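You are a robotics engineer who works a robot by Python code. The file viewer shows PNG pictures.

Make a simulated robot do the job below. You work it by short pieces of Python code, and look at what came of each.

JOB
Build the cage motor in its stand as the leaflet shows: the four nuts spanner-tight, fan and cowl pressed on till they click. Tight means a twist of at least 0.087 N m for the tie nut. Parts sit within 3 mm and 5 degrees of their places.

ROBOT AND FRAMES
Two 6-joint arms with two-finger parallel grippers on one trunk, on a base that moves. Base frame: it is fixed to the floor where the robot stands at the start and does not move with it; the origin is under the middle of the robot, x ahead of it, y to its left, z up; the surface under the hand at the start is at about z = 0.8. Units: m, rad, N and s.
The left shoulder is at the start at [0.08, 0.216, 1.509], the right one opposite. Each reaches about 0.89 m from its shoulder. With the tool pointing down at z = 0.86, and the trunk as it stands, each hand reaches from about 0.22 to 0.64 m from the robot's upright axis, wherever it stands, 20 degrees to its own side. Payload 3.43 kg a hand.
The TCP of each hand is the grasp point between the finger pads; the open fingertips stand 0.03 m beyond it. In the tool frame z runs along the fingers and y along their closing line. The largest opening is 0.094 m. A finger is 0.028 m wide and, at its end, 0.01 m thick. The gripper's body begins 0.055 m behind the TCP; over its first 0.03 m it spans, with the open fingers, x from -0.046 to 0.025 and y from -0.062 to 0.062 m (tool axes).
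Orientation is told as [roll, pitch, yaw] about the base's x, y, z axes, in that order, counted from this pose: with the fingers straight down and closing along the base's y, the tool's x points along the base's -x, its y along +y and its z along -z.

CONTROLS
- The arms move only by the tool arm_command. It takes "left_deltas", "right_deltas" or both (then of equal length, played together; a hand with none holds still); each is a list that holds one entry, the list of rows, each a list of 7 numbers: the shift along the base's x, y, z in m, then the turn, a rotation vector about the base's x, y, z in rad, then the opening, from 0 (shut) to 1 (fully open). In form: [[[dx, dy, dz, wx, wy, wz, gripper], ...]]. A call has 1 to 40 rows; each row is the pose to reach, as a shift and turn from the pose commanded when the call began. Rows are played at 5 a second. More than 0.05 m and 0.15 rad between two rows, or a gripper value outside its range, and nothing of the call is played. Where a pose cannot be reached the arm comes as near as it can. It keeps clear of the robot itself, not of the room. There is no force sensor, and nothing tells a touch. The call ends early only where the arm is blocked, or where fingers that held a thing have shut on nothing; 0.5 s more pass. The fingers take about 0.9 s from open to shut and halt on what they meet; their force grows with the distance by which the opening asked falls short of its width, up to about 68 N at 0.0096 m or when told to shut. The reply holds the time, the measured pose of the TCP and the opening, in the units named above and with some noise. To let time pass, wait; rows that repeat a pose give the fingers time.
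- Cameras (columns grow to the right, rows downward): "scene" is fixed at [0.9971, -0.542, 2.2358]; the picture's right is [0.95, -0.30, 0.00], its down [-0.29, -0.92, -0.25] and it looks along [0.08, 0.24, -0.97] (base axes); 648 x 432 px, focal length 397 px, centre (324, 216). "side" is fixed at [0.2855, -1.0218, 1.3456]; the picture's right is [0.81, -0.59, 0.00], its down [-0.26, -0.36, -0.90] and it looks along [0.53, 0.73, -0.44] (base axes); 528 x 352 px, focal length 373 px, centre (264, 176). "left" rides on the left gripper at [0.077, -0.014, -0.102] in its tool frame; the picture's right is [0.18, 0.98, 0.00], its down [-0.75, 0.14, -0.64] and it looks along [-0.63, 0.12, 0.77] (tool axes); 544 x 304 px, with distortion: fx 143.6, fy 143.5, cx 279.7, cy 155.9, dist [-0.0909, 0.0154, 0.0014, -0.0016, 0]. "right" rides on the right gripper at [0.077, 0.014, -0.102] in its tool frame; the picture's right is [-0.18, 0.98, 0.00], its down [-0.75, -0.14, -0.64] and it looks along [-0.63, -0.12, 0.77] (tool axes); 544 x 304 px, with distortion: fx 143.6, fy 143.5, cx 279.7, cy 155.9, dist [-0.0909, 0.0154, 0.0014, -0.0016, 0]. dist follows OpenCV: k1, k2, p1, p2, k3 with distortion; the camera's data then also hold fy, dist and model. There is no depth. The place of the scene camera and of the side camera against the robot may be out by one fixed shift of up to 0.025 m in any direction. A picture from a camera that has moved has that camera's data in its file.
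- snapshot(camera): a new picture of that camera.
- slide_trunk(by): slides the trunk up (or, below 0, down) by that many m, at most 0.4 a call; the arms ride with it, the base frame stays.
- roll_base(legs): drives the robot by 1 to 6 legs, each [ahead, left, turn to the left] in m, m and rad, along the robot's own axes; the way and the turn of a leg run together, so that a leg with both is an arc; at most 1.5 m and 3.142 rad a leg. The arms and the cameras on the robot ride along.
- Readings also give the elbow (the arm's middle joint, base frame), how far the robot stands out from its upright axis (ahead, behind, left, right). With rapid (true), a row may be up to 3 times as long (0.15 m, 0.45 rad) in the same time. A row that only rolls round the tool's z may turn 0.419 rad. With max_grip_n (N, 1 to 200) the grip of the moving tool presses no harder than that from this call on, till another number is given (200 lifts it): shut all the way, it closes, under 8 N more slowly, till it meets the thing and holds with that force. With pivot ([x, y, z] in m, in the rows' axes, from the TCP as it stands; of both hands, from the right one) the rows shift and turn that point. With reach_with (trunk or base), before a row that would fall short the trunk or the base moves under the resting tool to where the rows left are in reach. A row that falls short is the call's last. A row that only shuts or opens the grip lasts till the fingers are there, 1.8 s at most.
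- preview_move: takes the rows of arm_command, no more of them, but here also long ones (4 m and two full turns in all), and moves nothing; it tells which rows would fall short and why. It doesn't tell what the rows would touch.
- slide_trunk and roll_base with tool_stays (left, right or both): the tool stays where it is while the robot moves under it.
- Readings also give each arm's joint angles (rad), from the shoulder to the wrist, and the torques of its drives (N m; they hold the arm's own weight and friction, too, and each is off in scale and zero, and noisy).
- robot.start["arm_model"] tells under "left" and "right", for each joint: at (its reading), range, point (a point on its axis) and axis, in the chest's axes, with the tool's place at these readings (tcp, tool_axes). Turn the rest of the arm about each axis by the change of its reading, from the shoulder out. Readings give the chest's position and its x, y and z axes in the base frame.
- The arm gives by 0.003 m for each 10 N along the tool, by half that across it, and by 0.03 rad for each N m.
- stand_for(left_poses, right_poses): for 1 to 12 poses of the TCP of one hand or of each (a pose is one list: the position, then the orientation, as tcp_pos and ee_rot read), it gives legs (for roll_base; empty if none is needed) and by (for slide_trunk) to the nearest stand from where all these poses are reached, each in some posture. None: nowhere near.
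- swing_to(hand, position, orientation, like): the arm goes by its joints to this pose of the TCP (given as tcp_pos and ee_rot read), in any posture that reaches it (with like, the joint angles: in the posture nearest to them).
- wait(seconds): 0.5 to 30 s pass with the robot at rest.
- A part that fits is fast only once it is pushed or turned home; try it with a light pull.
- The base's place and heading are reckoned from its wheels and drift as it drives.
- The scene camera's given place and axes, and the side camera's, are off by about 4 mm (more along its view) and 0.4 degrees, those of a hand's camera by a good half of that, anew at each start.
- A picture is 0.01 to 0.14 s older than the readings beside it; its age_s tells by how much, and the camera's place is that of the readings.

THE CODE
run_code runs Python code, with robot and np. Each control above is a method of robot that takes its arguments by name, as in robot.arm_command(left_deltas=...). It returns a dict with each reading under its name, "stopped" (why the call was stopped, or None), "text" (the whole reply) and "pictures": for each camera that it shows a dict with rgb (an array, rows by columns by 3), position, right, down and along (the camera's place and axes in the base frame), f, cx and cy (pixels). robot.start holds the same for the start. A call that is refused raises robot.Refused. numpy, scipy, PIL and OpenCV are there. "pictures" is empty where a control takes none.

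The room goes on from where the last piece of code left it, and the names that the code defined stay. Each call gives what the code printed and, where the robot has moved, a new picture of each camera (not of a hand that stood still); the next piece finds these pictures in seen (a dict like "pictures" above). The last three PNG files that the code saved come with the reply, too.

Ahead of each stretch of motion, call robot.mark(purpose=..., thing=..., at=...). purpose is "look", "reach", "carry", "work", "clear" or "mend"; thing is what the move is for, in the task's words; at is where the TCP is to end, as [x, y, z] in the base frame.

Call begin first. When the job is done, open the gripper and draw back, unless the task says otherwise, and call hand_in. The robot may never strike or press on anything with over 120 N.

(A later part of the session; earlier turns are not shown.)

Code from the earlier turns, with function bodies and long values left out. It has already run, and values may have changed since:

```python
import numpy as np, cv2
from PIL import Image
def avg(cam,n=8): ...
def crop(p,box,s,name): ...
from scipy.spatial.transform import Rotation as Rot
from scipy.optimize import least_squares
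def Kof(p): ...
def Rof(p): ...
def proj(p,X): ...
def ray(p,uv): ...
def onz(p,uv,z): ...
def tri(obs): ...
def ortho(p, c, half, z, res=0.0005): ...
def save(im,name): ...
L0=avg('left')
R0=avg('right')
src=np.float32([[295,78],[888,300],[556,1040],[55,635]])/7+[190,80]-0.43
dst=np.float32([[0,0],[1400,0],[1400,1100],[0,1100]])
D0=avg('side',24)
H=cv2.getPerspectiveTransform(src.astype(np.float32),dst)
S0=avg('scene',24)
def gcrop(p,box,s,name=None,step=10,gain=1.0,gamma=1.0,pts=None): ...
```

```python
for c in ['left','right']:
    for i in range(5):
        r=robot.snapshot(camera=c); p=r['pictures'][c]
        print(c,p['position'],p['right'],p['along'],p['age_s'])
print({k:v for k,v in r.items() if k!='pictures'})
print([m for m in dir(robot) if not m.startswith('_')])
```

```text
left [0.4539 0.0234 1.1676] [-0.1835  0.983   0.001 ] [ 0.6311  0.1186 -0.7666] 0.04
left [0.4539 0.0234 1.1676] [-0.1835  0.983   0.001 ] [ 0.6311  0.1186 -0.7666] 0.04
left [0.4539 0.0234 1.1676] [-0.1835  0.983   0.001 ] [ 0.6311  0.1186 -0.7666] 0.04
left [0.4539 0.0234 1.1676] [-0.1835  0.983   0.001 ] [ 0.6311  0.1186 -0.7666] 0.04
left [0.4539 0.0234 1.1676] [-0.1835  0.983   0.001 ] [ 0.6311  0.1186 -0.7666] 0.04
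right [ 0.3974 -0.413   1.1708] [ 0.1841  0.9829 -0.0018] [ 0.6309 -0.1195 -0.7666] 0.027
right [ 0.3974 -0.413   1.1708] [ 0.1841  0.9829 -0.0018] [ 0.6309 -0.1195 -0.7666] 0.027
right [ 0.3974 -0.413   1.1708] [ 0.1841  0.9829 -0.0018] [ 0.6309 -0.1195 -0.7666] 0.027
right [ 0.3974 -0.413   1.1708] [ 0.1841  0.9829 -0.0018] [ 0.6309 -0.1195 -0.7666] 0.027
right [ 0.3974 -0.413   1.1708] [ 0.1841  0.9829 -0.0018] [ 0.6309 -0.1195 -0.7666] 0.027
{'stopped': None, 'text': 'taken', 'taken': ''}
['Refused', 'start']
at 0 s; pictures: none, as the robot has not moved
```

```python
a=robot.snapshot(camera='left')['pictures']['left']['rgb'].astype(float);b=robot.snapshot(camera='left')['pictures']['left']['rgb'].astype(float)
print('frame diff',np.abs(a-b).mean(), np.abs(a-L0['rgb']).mean())
def cp(box,s):
    return lambda x,y: np.array([(x+0.5)/s-0.5+box[0],(y+0.5)/s-0.5+box[1]])
sa=cp((120,110),9); sb=cp((160,230),7); da=cp((140,180),6); db=cp((70,110),9); la=cp((20,50),4); ra=cp((130,60),4)
OBS={
'bearL':dict(S=sa(219,337),D=db(288,507),L=la(1416,231)),
'bearR':dict(S=sb(255,989),D=da(554,833),R=ra(419,247)),
'tcornL':dict(S=sa(33,237),D=db(44,508),L=la(1568,149)),
'top_c':dict(S=sa(430,659),L=la(1140,269),R=ra(1432,164)),
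'top_nl':dict(S=sa(311,585),D=db(432,588),L=la(1229,225),R=ra(1615,70)),
'top_nr':dict(S=sa(336,778),D=db(493,680),L=la(1096,187),R=ra(1420,99)),
'top_fl':dict(S=sa(519,541),L=la(1176,340),R=ra(1441,222)),
'top_fr':dict(S=sa(548,732),L=la(1058,314),R=ra(1316,233)),
'scr_nr':dict(S=sb(148,447),D=da(216,404),L=la(473,92),R=ra(817,186)),
'scr_nl':dict(S=sb(93,162),D=da(87,237),L=la(723,132),R=ra(1044,158)),
'scr_fl':dict(S=sb(336,97),L=la(743,315)),
'scr_fr':dict(S=sb(396,374),D=da(495,300)),
'y_nr':dict(S=sb(122,408),D=da(203,291),L=la(445,123),R=ra(863,217)),
'y_nl':dict(S=sb(78,177),D=da(114,186),L=la(660,156),R=ra(1059,195)),
'y_fl':dict(S=sb(308,111),D=da(340,87),L=la(690,336),R=ra(1012,354)),
'y_fr':dict(S=sb(359,338),D=da(461,199),L=la(514,311)),
'nut1':dict(S=sb(368,511),D=da(519,369),R=ra(726,336)),
'nut2':dict(S=sb(386,590),D=da(570,418),R=ra(673,343)),
'nut3':dict(S=sb(402,668),D=da(624,470),R=ra(621,349)),
'nut4':dict(S=sb(421,751),D=da(682,526),R=ra(569,355)),
'fan':dict(S=sb(642,973),D=da(1085,668)),
'cowl':dict(S=sb(671,651),D=da(937,377)),
'stator':dict(S=sb(902,493),D=da(1125,135)),
'ring':dict(S=sb(248,1293),R=ra(228,248)),
'rod_nl':dict(S=sa(886,99),D=db(1038,125)),
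'rod_n':dict(S=sa(815,288),D=db(998,200),R=ra(1514,488)),
'rod_fl':dict(S=sa(1084,148),D=db(1244,125)),
'rod_r':dict(S=sa(1013,338),D=db(1221,226),R=ra(1374,543)),
'shaft':dict(S=sa(762,888),D=db(1121,328),R=ra(1216,485)),
'rotortop':dict(S=sa(785,914),D=db(1134,447),R=ra(1170,440)),
'hs_nr':dict(S=sa(794,1078),R=ra(1052,318)),
'hs_fr':dict(S=sa(945,1034),D=db(1281,735),R=ra(1029,381)),
'hs_nl':dict(D=db(1041,716),L=la(903,352),R=ra(1128,311)),
'low_c':dict(S=sa(1000,314),R=ra(1305,424)),
'low_n':dict(S=sa(838,402),D=db(992,447),L=la(1150,471),R=ra(1325,360)),
}
CAM=dict(S=S0,D=D0,L=L0,R=R0)
def adj(p,x):
    q=dict(p); M=Rot.from_rotvec(x[3:6]).as_matrix()@Rof(p)
    q['position']=p['position']+x[:3]; q['right'],q['down'],q['along']=M.T; return q
names=list(OBS)
X0=np.array([tri([(CAM[c],uv) for c,uv in OBS[n].items()])[0] for n in names])
def res(x):
    sh=x[24:27]
    cs={c:adj(CAM[c],x[6*i:6*i+6]+(np.r_[sh,0,0,0] if c in 'SD' else 0)) for i,c in enumerate('SDLR')}
    P=x[27:].reshape(-1,3); r=[]
    for n,X in zip(names,P):
        for c,uv in OBS[n].items(): r+=list((proj(cs[c],X)-uv)/0.4)
    r+=list(x[:24]/np.r_[[.005]*3,[.007]*3,[.005]*3,[.007]*3,[.002]*3,[.005]*3,[.002]*3,[.005]*3])+list(sh/.015)
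    return np.array(r)
s=least_squares(res,np.r_[np.zeros(27),X0.ravel()],loss='soft_l1',x_scale=0.01)
print(s.cost,s.x[:24].reshape(4,6),s.x[24:27])
C={c:adj(CAM[c],s.x[6*i:6*i+6]+(np.r_[s.x[24:27],0,0,0] if c in 'SD' else 0)) for i,c in enumerate('SDLR')}
PT=dict(zip(names,s.x[27:].reshape(-1,3)))
for n in names: print(n,PT[n],[np.round(proj(C[c],PT[n])-uv,1) for c,uv in OBS[n].items()])
```

```text
frame diff 10.5222704624613 5.200239151993034
105.82785722419253 [[-0.0019  0.0016  0.0004 -0.0022 -0.008   0.0004]
 [ 0.0028 -0.0015  0.0005  0.0062 -0.0011 -0.003 ]
 [-0.0025  0.0002  0.001  -0.001   0.0011 -0.003 ]
 [ 0.0022 -0.0002 -0.0013 -0.0012  0.0075 -0.0036]] [0.0062 0.0003 0.0096]
bearL [0.5376 0.2956 0.8057] [array([-0.1, -0. ]), array([-0. ,  0.1]), array([-0. ,  0.1])]
bearR [ 0.5478 -0.571   0.8048] [array([-0.1,  0.1]), array([ 0.2, -0.1]), array([ 0.1, -0.5])]
tcornL [0.4651 0.3735 0.7968] [array([-0.4, -0.2]), array([0.9, 0. ]), array([-0.1, -0.2])]
top_c [0.5977 0.1174 0.8162] [array([-0.,  0.]), array([0. , 0.1]), array([-0., -0.])]
top_nl [0.5571 0.1643 0.8165] [array([0.1, 0.1]), array([ 0.2, -0.1]), array([ 0.1, -0.1]), array([ 0., -0.])]
top_nr [0.5508 0.0762 0.817 ] [array([0.3, 0.2]), array([-0.1, -0.1]), array([0., 0.]), array([ 0., -0.])]
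top_fl [0.6455 0.1582 0.8158] [array([0.2, 0. ]), array([-0.1,  0. ]), array([ 0.1, -0.1])]
top_fr [0.6396 0.0705 0.8164] [array([ 0.3, -0. ]), array([-0.1, -0.2]), array([0.2, 0.1])]
scr_nr [ 0.5546 -0.3008  0.8049] [array([ 0.1, -0.2]), array([ 0.3, -0.2]), array([-0. , -0.2]), array([-0.1, -0.3])]
scr_nl [ 0.5587 -0.1495  0.8047] [array([0.2, 0.1]), array([ 0. , -0.1]), array([ 0. , -0.1]), array([-0. , -0.1])]
scr_fl [ 0.6868 -0.1532  0.8041] [array([ 0., -0.]), array([-0., -0.])]
scr_fr [ 0.6826 -0.3032  0.8042] [array([-0., -0.]), array([0., 0.])]
y_nr [ 0.5606 -0.2853  0.848 ] [array([ 0.3, -0.3]), array([ 0.2, -0. ]), array([-0.1, -0.2]), array([ 0.1, -0.1])]
y_nl [ 0.5641 -0.1664  0.8473] [array([ 0.5, -0. ]), array([-2.2, -3.1]), array([0. , 0.1]), array([-0.7, -0.3])]
y_fl [ 0.6806 -0.1686  0.8512] [array([-0.3,  0.1]), array([ 0. , -0.2]), array([0.1, 0.7]), array([-0.3, -0.6])]
y_fr [ 0.6783 -0.2878  0.8497] [array([-0.3,  0.1]), array([ 0.3, -0.1]), array([ 0.1, -0.1])]
nut1 [ 0.6563 -0.3679  0.8168] [array([0.1, 0.1]), array([-0.1,  0.1]), array([0.1, 0.1])]
nut2 [ 0.6557 -0.4078  0.8169] [array([-0.,  0.]), array([-0.1,  0.1]), array([0.1, 0.2])]
nut3 [ 0.6547 -0.4471  0.8171] [array([0.1, 0.1]), array([-0.2,  0.2]), array([0.1, 0.4])]
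nut4 [ 0.6539 -0.4875  0.8176] [array([-0.1, -0.1]), array([-0.1,  0.2]), array([0.1, 0.8])]
fan [ 0.7295 -0.6202  0.8088] [array([-0., -0.]), array([0., 0.])]
cowl [ 0.7838 -0.4787  0.823 ] [array([-0.2, -0.1]), array([0.1, 0. ])]
stator [ 0.9174 -0.4435  0.8716] [array([-0., -0.]), array([0., 0.])]
ring [ 0.5179 -0.7007  0.8142] [array([-0.,  0.]), array([0., 0.])]
rod_nl [0.8535 0.2569 0.9125] [array([-0., -0.]), array([0., 0.])]
rod_n [0.7983 0.1747 0.9387] [array([-3.6, -0.6]), array([-0.5, -6.7]), array([-0.9,  0. ])]
rod_fl [0.9262 0.2118 0.9104] [array([0.2, 0.1]), array([-0.2, -0.1])]
rod_r [0.8753 0.1322 0.9287] [array([-1.1, -0.4]), array([ 0., -8.]), array([-6.6, -0.2])]
shaft [ 0.7333 -0.0693  0.9507] [array([-0.9, -0.3]), array([0.1, 0.3]), array([-0.1,  0.2])]
rotortop [ 0.7335 -0.0691  0.9086] [array([0.1, 0.1]), array([-0.1,  0.1]), array([0.1, 0.1])]
hs_nr [ 0.6986 -0.1001  0.7974] [array([0.1, 0.1]), array([ 0.1, -0. ])]
hs_fr [ 0.7633 -0.1022  0.8022] [array([0.1, 0.2]), array([-0. ,  0.6]), array([0.6, 0.5])]
hs_nl [ 0.7025 -0.0364  0.7999] [array([-0.5,  0.8]), array([-0. ,  0.2]), array([0. , 0.5])]
low_c [0.8655 0.2023 0.8091] [array([0.2, 0.1]), array([ 0.2, -0.1])]
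low_n [0.7878 0.1853 0.8026] [array([0.3, 0.3]), array([0.1, 0.8]), array([0. , 0.2]), array([ 1.6, -0. ])]
at 0 s; pictures: none, as the robot has not moved
```

```python
AM=robot.start['arm_model']
def fk(h,q):
    m=AM[h]; T=np.eye(4); pts=[]
    for i in range(7):
        ax=np.array(m['axis'][i]); pt=np.array(m['point'][i])
        pts.append((T@np.r_[pt,1])[:3])
        if np.linalg.norm(ax)<.5: continue
        M=Rot.from_rotvec(ax/np.linalg.norm(ax)*(q[i]-m['at'][i])).as_matrix()
        A=np.eye(4);A[:3,:3]=M;A[:3,3]=pt-M@pt; T=T@A
    return (T@np.r_[m['tcp'],1])[:3], T[:3,:3]@np.array(m['tool_axes']).T, np.array(pts)
rows=[]
for q1 in np.arange(-1.15,2.16,0.02):
    for q3 in np.r_[np.arange(0.035,2.565,0.04),2.0-q1]:
        if q1+q3<=2.0001 and .0349<=q3<=2.565:
            p,_,_=fk('left',[0,q1,0,q3,0,-(q1+q3),0]); rows.append([p[0]-0.0797,p[2]+1.5086])
rows=np.array(rows)
for r in np.arange(0.1,0.7,0.03):
    m=abs(rows[:,0]-r)<0.005
    if m.any(): print(round(r,2),rows[m,1].min().round(3),rows[m,1].max().round(3))
S,D=C['S'],C['D']
print('leaflet TL',tri([(S,sa(1160,310)),(D,np.array([295,78])/7+[190,80]-.43)]))
print('leaflet TR',tri([(S,sb(862,278)),(D,np.array([888,300])/7+[190,80]-.43)]))
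print('leaflet BR',tri([(S,sb(627,420)),(D,da(778,291))]))
print('leaflet BL',onz(S,sa(926,668),0.797),'back R',onz(S,sb(988,316),0.797))
print('table near R',onz(C['R'],ra(35,172),0.796))
print('rods',[onz(S,sa(*u),0.911) for u in [(886,99),(815,288),(1084,148),(1013,338)]])
print('rod feet',[onz(S,sa(*u),0.803) for u in [(945,208),(873,385),(1131,262)]])
gcrop(S0,(0,120,180,390),5,'a.png',step=20,gamma=0.7)
gcrop(D0,(0,10,200,240),6,'b.png',step=20,gamma=0.6)
```

```text
0.1 0.627 1.053
0.13 0.632 1.067
0.16 0.639 1.068
0.19 0.646 1.058
0.22 0.655 1.048
0.25 0.669 1.042
0.28 0.679 1.039
0.31 0.692 1.038
0.34 0.71 1.04
0.37 0.726 1.045
0.4 0.747 1.051
0.43 0.771 1.06
0.46 0.798 1.075
0.49 0.826 1.088
0.52 0.857 1.108
0.55 0.891 1.136
0.58 0.934 1.168
0.61 0.992 1.209
0.64 1.054 1.553
0.67 1.147 1.461
leaflet TL (array([0.9448, 0.0559, 1.0625]), [array([0.2, 0.1]), array([-0.2, -0.1])])
leaflet TR (array([ 0.9379, -0.3657,  1.0616]), [array([-0., -0.]), array([0., 0.])])
leaflet BR (array([ 0.79  , -0.3619,  0.7984]), [array([0.4, 0.2]), array([-0.6, -0.2])])
leaflet BL [0.7934 0.0591 0.797 ] back R [ 0.9806 -0.3653  0.797 ]
table near R [ 0.4397 -0.8225  0.796 ]
rods [array([0.8534, 0.2577, 0.911 ]), array([0.8059, 0.1838, 0.911 ]), array([0.9255, 0.212 , 0.911 ]), array([0.877 , 0.1386, 0.911 ])]
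rod feet [array([0.8537, 0.2628, 0.803 ]), array([0.8035, 0.1901, 0.803 ]), array([0.9253, 0.2133, 0.803 ])]
at 0 s; pictures: a.png, b.png
```

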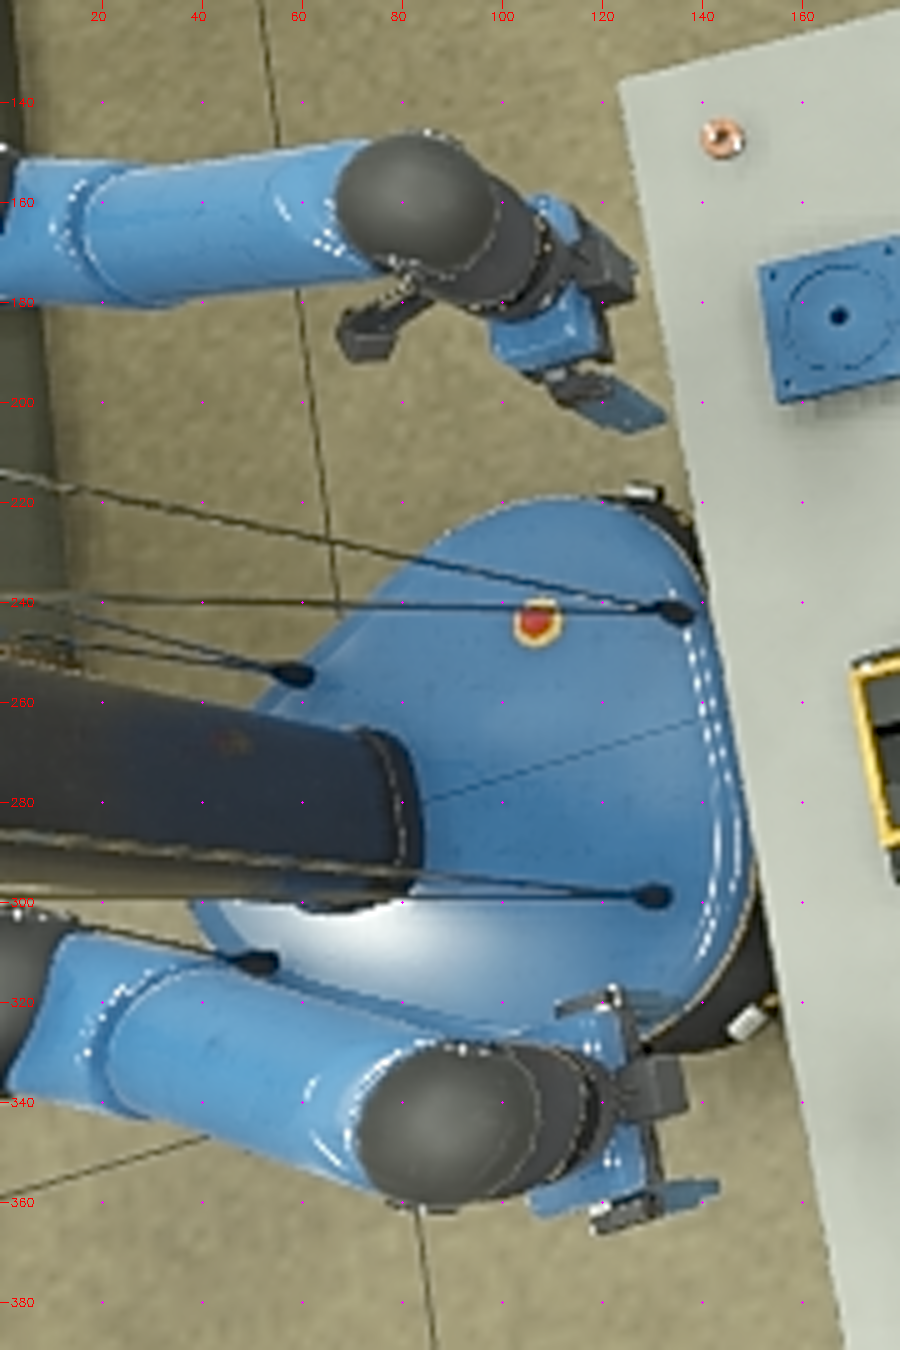

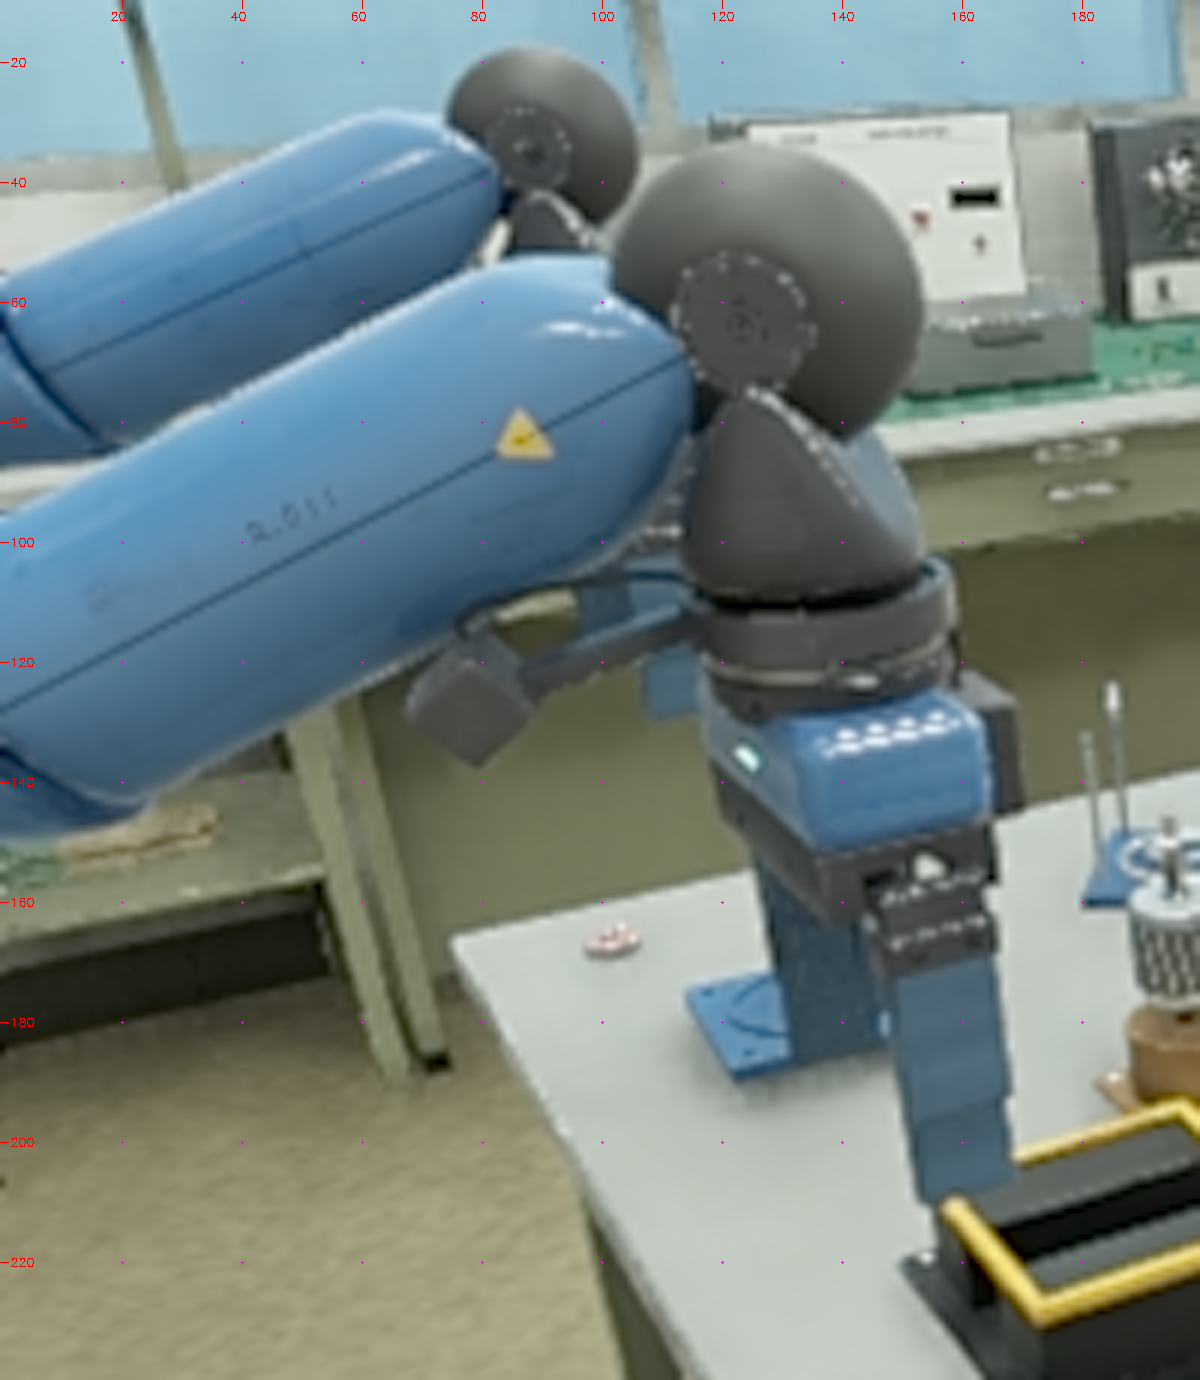

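```python
print('leg foot',onz(D,(127,326),0.0), onz(C['L'],(1410/3,352/3),0.0))
print('anchors',onz(S,(135,242),0.28),onz(S,(130,299),0.28),'wheel',onz(S,(128,218),0.15),onz(S,(150,324),0.15),'front',onz(S,(148,280),0.2),'col',onz(S,(83,282),0.35))
def Ry(yaw,roll=0,pitch=0): return Rot.from_euler('xyz',[roll,pitch,yaw])
TD=np.diag([-1.,1,-1])
ST={'last':robot.start}
CMD={}
LOG=[]
def meas(h,r=None):
    r=r or ST['last']; return np.array(r[h+'_tcp_pos']),Rot.from_euler('xyz',r[h+'_ee_rot'])
def sync(h):
    p,R=meas(h); g=CMD[h][2] if h in CMD else 1.0
    CMD[h]=[p,R,g]
def show(h,r=None):
    r=r or ST['last']; p,R=meas(h,r)
    print(f"t={r['t']} {h} pos",p,'rot',np.array(r[h+'_ee_rot']),'open',r[h+'_opening'],'err mm',np.round((p-CMD[h][0])*1e3,1),'erot',np.round((R*CMD[h][1].inv()).as_rotvec(),4),'stopped',r['stopped'])
    print('   q',r[h+'_joint angles'],'tau',r[h+'_joint torques'],'chest',r['chest position'])
def plan(h,wps,v=0.2,w=0.65,blend=0.5,n=None):
    # wps: (pos, Rotation or yaw or None, opening in m or None)
    P=[CMD[h][0]];Rs=[CMD[h][1]];G=[CMD[h][2]]
    for p,R,g in wps:
        P.append(P[-1] if p is None else np.array(p,float))
        Rs.append(Rs[-1] if R is None else (R if isinstance(R,Rot) else Ry(R)))
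        G.append(G[-1] if g is None else float(np.clip(g/0.094,0,1)))
    dur=[max(np.linalg.norm(P[i+1]-P[i])/v,(Rs[i+1]*Rs[i].inv()).magnitude()/w,0.1) for i in range(len(wps))]
    T=np.r_[0,np.cumsum(dur)]
    blend=min(blend,T[-1])
    N=n or max(1,int(np.ceil((T[-1]+blend)/0.2)))
    def at(t):
        t=np.clip(t,0,T[-1]); i=min(np.searchsorted(T,t,'right')-1,len(dur)-1); a=(t-T[i])/dur[i]
        return P[i]+a*(P[i+1]-P[i]),Rot.from_rotvec(a*(Rs[i+1]*Rs[i].inv()).as_rotvec())*Rs[i],G[i]+a*(G[i+1]-G[i])
    out=[]
    for k in range(1,N+1):
        t=k/N*(T[-1]+blend); ss=[at(t-b) for b in np.linspace(0,blend,11)]
        out.append((np.mean([s[0] for s in ss],0),Rot.concatenate([s[1] for s in ss]).mean(),float(np.clip(np.mean([s[2] for s in ss]),0,1))))
    return out
def torows(h,seq):
    return [[*map(float,p-CMD[h][0]),*map(float,(R*CMD[h][1].inv()).as_rotvec()),g] for p,R,g in seq]
def play(seqs,quiet=False,**kw):
    N=len(next(iter(seqs.values()))); i=0
    while i<N:
        j=i
        while j<N and j-i<40 and all((s[j][1]*CMD[h][1].inv()).magnitude()<3.0 for h,s in seqs.items()): j+=1
        r=robot.arm_command(**{h+'_deltas':[torows(h,s[i:j])] for h,s in seqs.items()},**kw)
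        ST['last']=r
        for h,s in seqs.items(): CMD[h]=list(s[j-1])
        if r['stopped']: print('STOPPED',r['text']); break
        i=j
    if not quiet:
        for h in seqs: show(h)
    return r
def go(h,wps,v=0.2,w=0.65,blend=0.5,quiet=False,**kw):
    return play({h:plan(h,wps,v,w,blend)},quiet,**kw)
def go2(wl,wr,v=0.2,w=0.65,blend=0.5,**kw):
    n=max(len(plan('left',wl,v,w,blend)),len(plan('right',wr,v,w,blend)))
    return play({'left':plan('left',wl,v,w,blend,n),'right':plan('right',wr,v,w,blend,n)},**kw)
def prev(h,wps,**k):
    print(robot.preview_move(**{h+'_deltas':[torows(h,plan(h,wps,**k))]})['text'])
def grip(h,wd,force=None):
    kw={} if force is None else dict(max_grip_n=force)
    return play({h:[(CMD[h][0],CMD[h][1],float(np.clip(wd/0.094,0,1)))]},**kw)
V={}
def shot(cam,name,n=10):
    p=avg(cam,n); p['cam']=cam; p['read']={k:v for k,v in ST['last'].items() if k!='pictures'}
    if cam in CMD: p['cmd']=list(CMD[cam])
    V[name]=p; return p
gcrop(D0,(0,150,260,352),4,'b.png',step=20,gamma=0.6)
```

```text
leg foot [0.5084 0.334  0.    ] [0.5899 1.9361 0.    ]
anchors [0.2276 0.1035 0.28  ] [ 0.1523 -0.1667  0.28  ] wheel [0.165  0.2886 0.15  ] [ 0.1699 -0.2958  0.15  ] front [ 0.2223 -0.085   0.2   ] col [-0.0133 -0.0358  0.35  ]
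at 0 s; pictures: b.png
```

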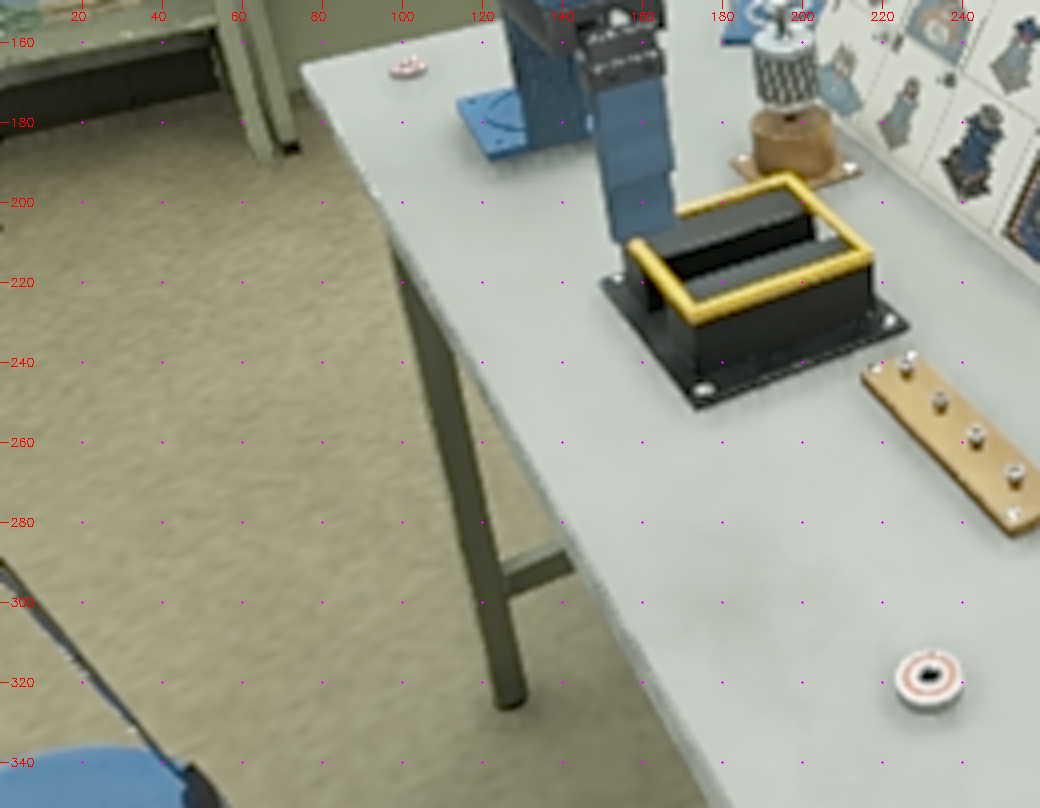

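```python
d=ray(S,[(135,242),(0,238.5)]); n=np.cross(*d)
ww=[]
for uv in [(0,289),(47,343)]:
    e=ray(D,uv)[0]; t=(S['position']-D['position'])@n/(e@n); ww.append(D['position']+t*e)
print(ww); a,b=ww; xw=(b+(a-b)*(0.76-b[2])/(a[2]-b[2])); print('wire at table height',xw)
if xw[0]<0.17:
    robot.mark(purpose='reach',thing='end shield with tie rods',at=[0.78,0.0,1.066])
    r=robot.roll_base(legs=[[0.25,-0.04,0.0]]); ST['last']=r
    print(r['text'])
    sync('left');sync('right')
    shot('left','L1');shot('right','R1');shot('scene','S1');shot('side','D1')
    crop(V['L1'],(0,0,544,304),3,'a.png');crop(V['R1'],(0,0,544,304),3,'b.png')
    for k in ['L1','R1']: print(V[k]['position'],V[k]['right'],V[k]['along'])
```

```text
[array([0.1657, 0.0606, 0.6137]), array([0.2218, 0.0973, 0.3224])]
wire at table height [0.1375 0.0422 0.76  ]
t: 3.1
left_tcp_pos: [0.78, 0.0018, 1.0675]
left_ee_rot: [0.0, 0.001, 0.004]
left_opening: 0.0939
left_joint angles: [-0.374, 0.398, 0.0, 1.552, 0.0, -1.95, 0.374]
left_joint torques: [0.17, 15.37, 0.68, 6.11, -0.11, 0.09, 0.24]
left_elbow: [0.4929, 0.1136, 1.1896]
right_tcp_pos: [0.7254, -0.4649, 1.0671]
right_ee_rot: [-0.002, -0.003, 0.004]
right_opening: 0.0939
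right_joint angles: [0.492, 0.302, 0.0, 1.698, 0.0, -2.0, -0.492]
right_joint torques: [0.73, 16.81, 1.95, 5.05, 0.19, 0.05, -0.1]
right_elbow: [0.4595, -0.3245, 1.1726]
trunk travel left (down, up): [-0.84, 0.0]
robot x, y, heading: [0.2508, -0.0397, 0.007]
stands out: [0.579, 0.4, 0.339, 0.489]
chest position: [0.2498, -0.0399, 1.508]
chest axes: [[1.0, 0.0033, 0.0011], [-0.0033, 1.0, 0.0002], [-0.0011, -0.0002, 1.0]]
[ 0.7024 -0.0146  1.1705] [-0.1872  0.9823 -0.0007] [ 0.6301  0.1196 -0.7672]
[ 0.6496 -0.451   1.1715] [ 0.1806  0.9836 -0.    ] [ 0.6311 -0.116  -0.7669]
at 3 s; pictures: scene, right, left, side, a.png, b.png
```

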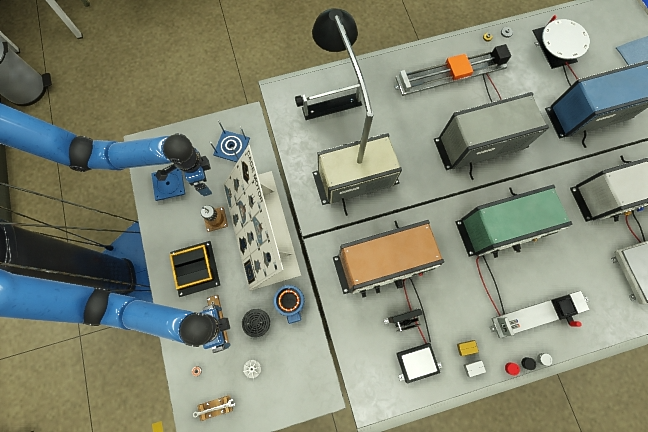

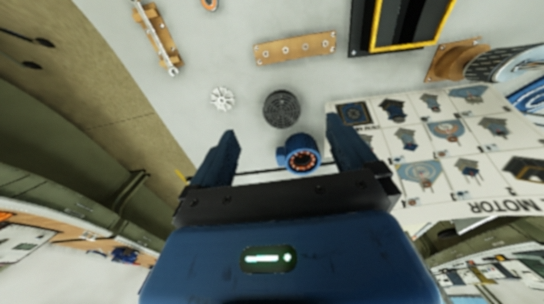

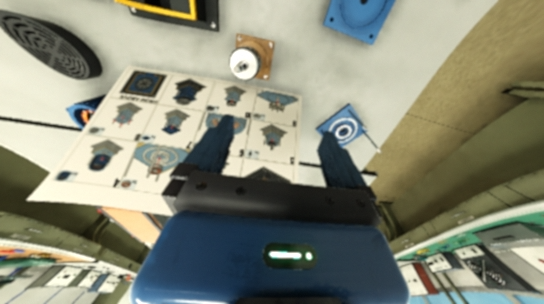

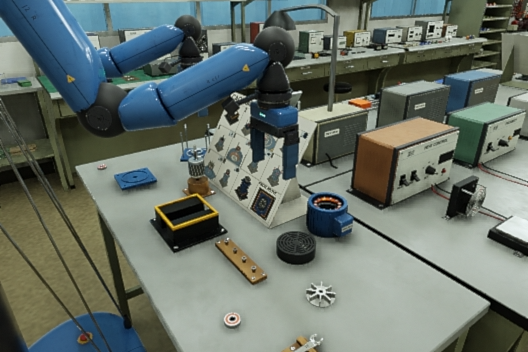

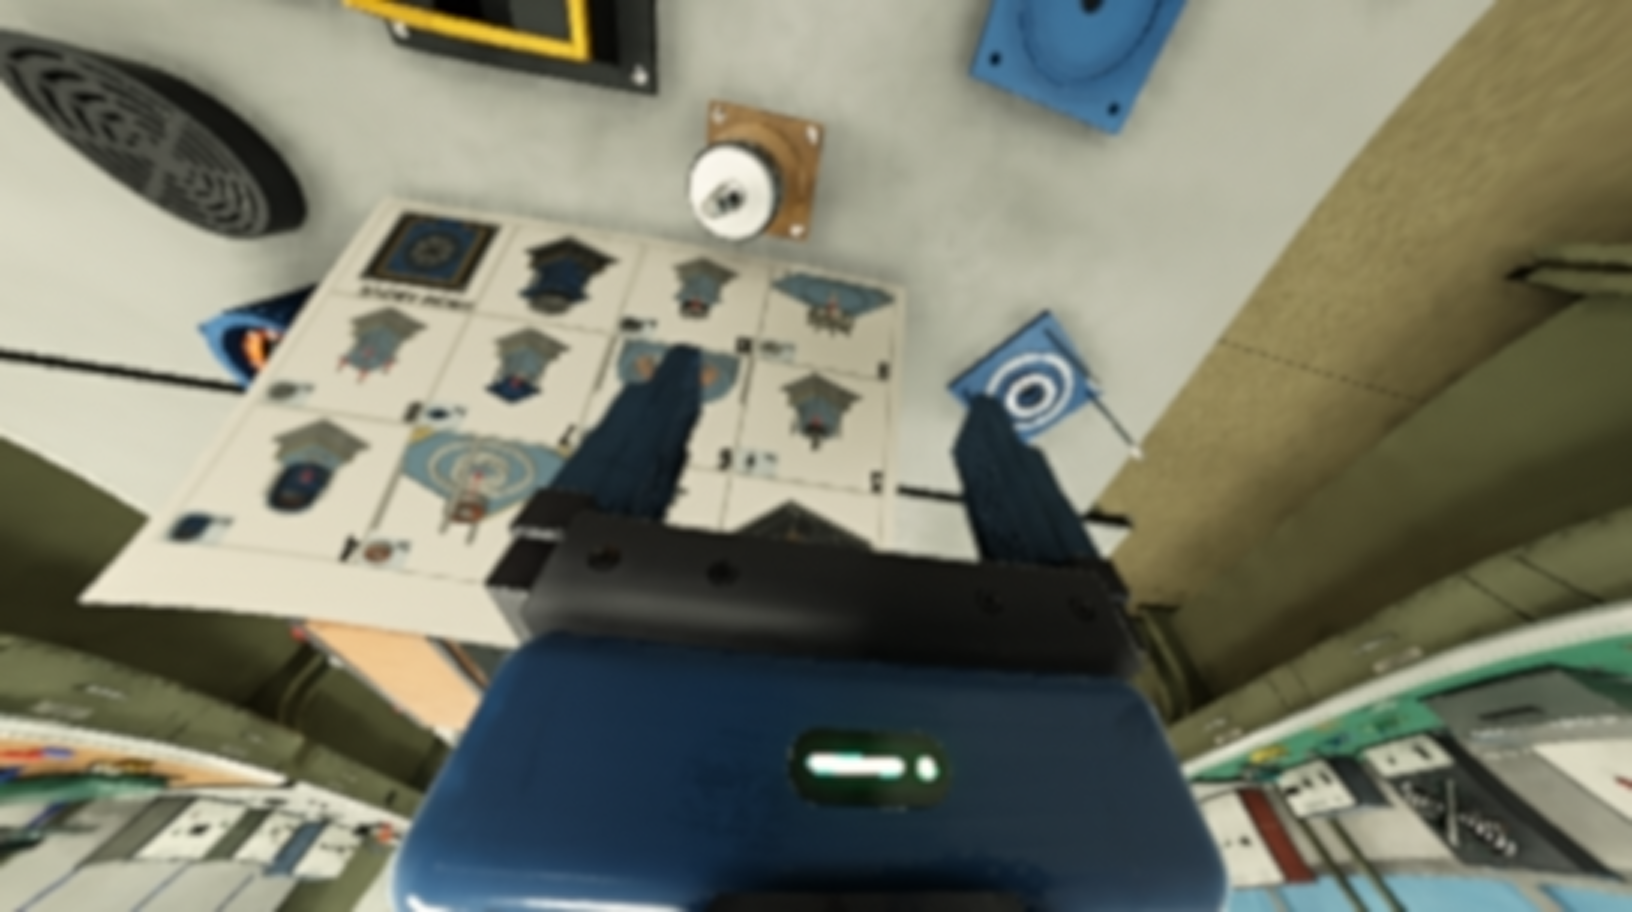

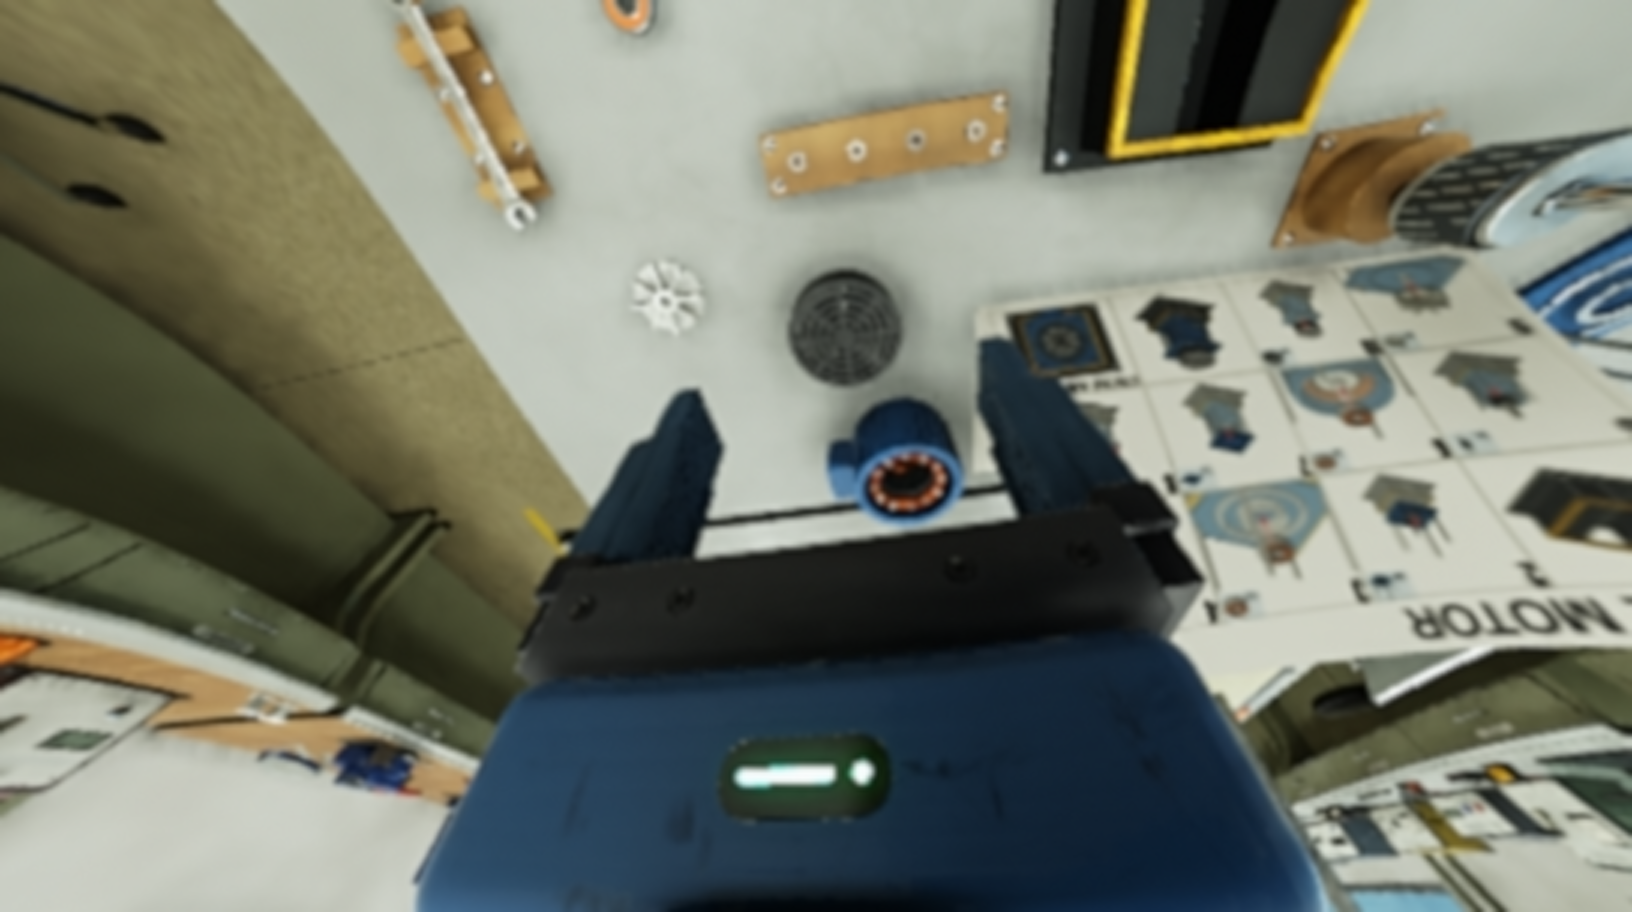

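```python
shot('left','L1',40);shot('right','R1',40)
TLc=np.array([0.9448,0.0559,1.0625]);TRc=np.array([0.9379,-0.3657,1.0616]);BRc=np.array([0.79,-0.3619,0.7984])
def leaf(p,box=(0,0,1,1),res=0.0003):
    e1=TRc-TLc;e2=BRc-TRc
    a=np.arange(box[0],box[2],res/np.linalg.norm(e1));b=np.arange(box[1],box[3],res/np.linalg.norm(e2))
    X=TLc+a[None,:,None]*e1+b[:,None,None]*e2
    uv=proj(p,X).astype(np.float32)
    im=p['rgb'].astype(np.float32); im=im+1.2*(im-cv2.GaussianBlur(im,(0,0),1.0))
    o=cv2.remap(im,uv[...,0],uv[...,1],cv2.INTER_LANCZOS4)
    return np.clip(o/255,0,1)**0.7*255
save(leaf(V['L1']),'a.png');save(leaf(V['R1']),'b.png')
```

```text
at 3 s; pictures: a.png, b.png
```

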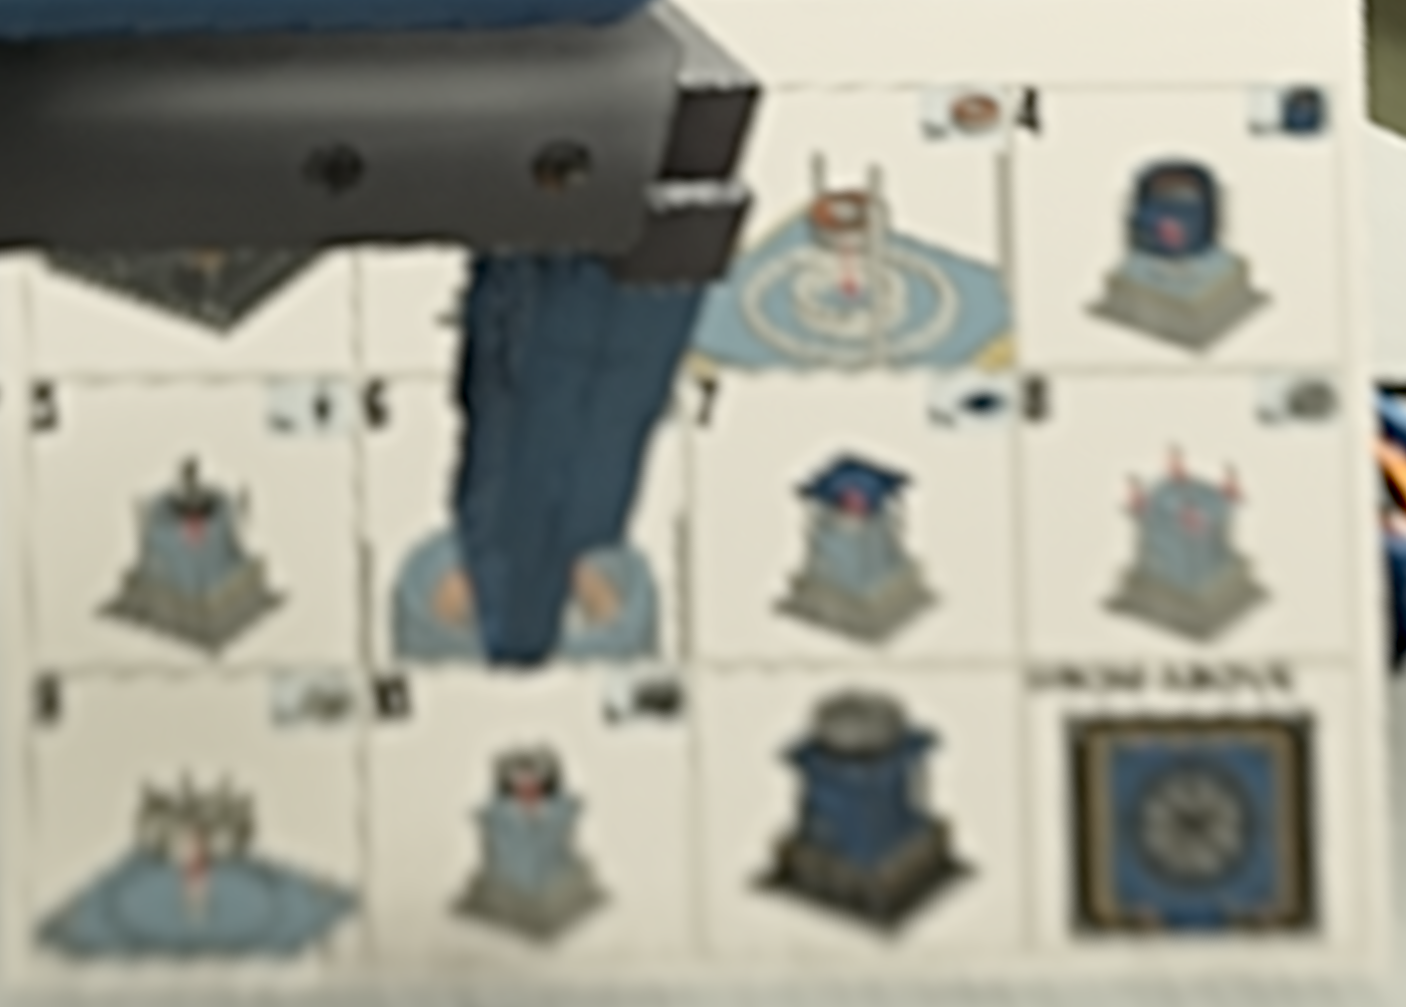

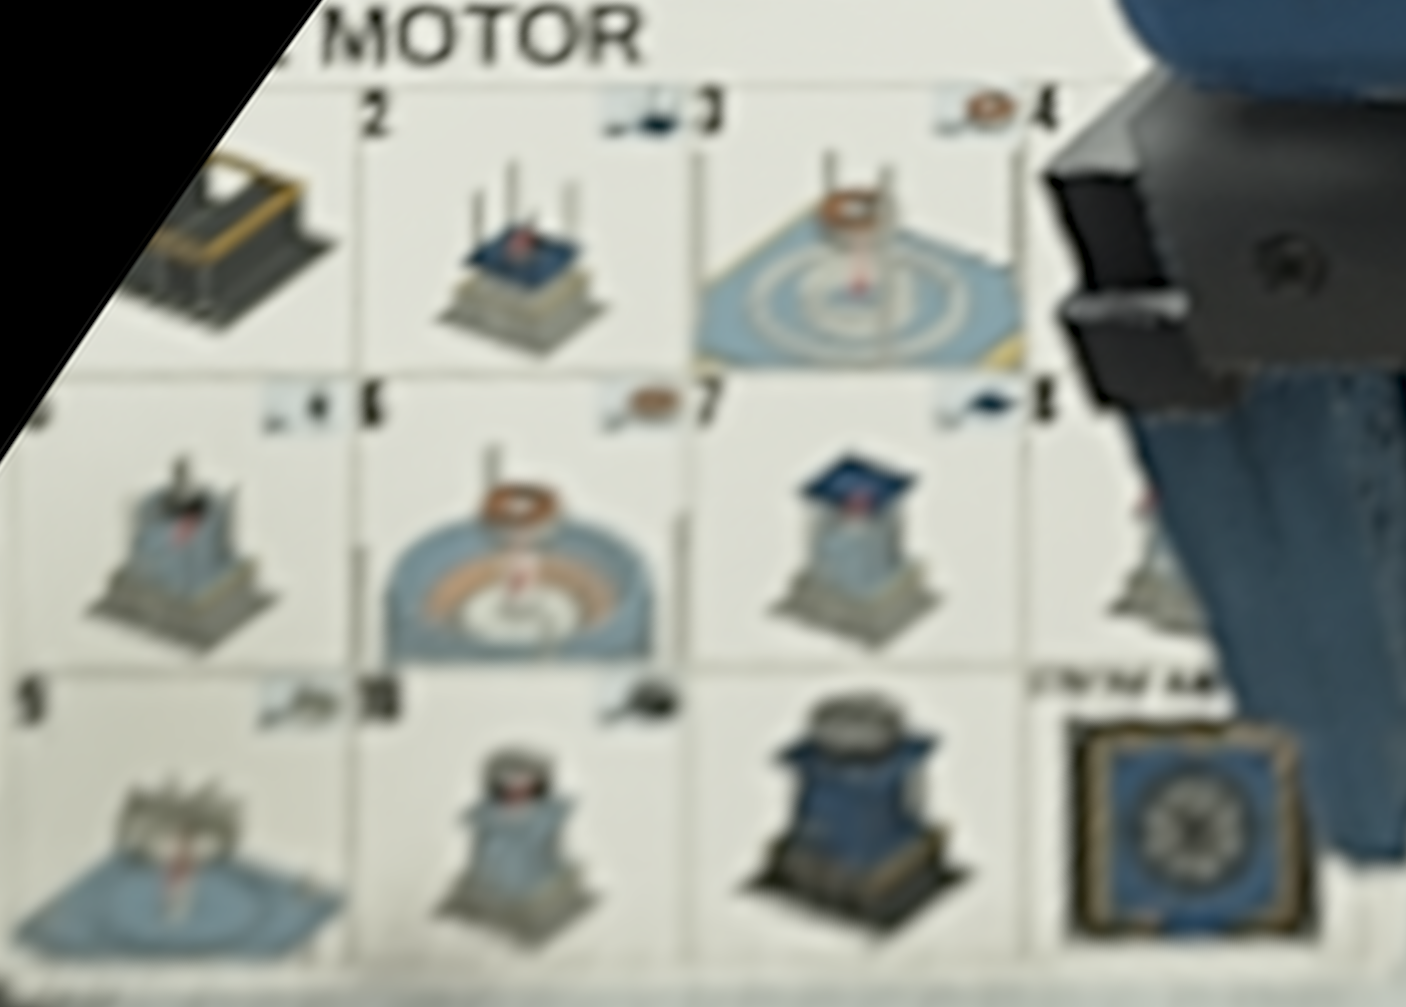

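```python
V['L0']=dict(L0,cam='left',read={k:v for k,v in robot.start.items() if k not in('pictures','arm_model')});V['R0']=dict(R0,cam='right',read=V['L0']['read'])
CMD['left'][1]=Ry(0.0036);CMD['right'][1]=Ry(0.0036)
robot.mark(purpose='reach',thing='end shield with tie rods',at=[0.865,0.2,0.836])
go('left',[([0.81,0.13,1.035],-0.3,0.08),([0.865,0.2,0.96],-0.564,0.062)])
shot('left','L2');shot('side','D2');shot('scene','S2')
crop(V['L2'],(0,0,544,304),3,'a.png');gcrop(V['L2'],(190,40,380,200),7,'b.png')
```

```text
t=5.2 left pos [0.8656 0.1997 0.9582] rot [ 0.     0.003 -0.564] open 0.063 err mm [ 0.6 -0.3 -1.8] erot [0.0016 0.0025 0.    ] stopped None
   q [0.042, 0.55, 0.0, 0.963, 0.0, -1.515, -0.609] tau [0.0, 17.56, 0.87, 6.43, -0.12, 0.07, 0.26] chest [0.2518, -0.0398, 1.509]
at 5 s; pictures: scene, left, side, a.png, b.png
```

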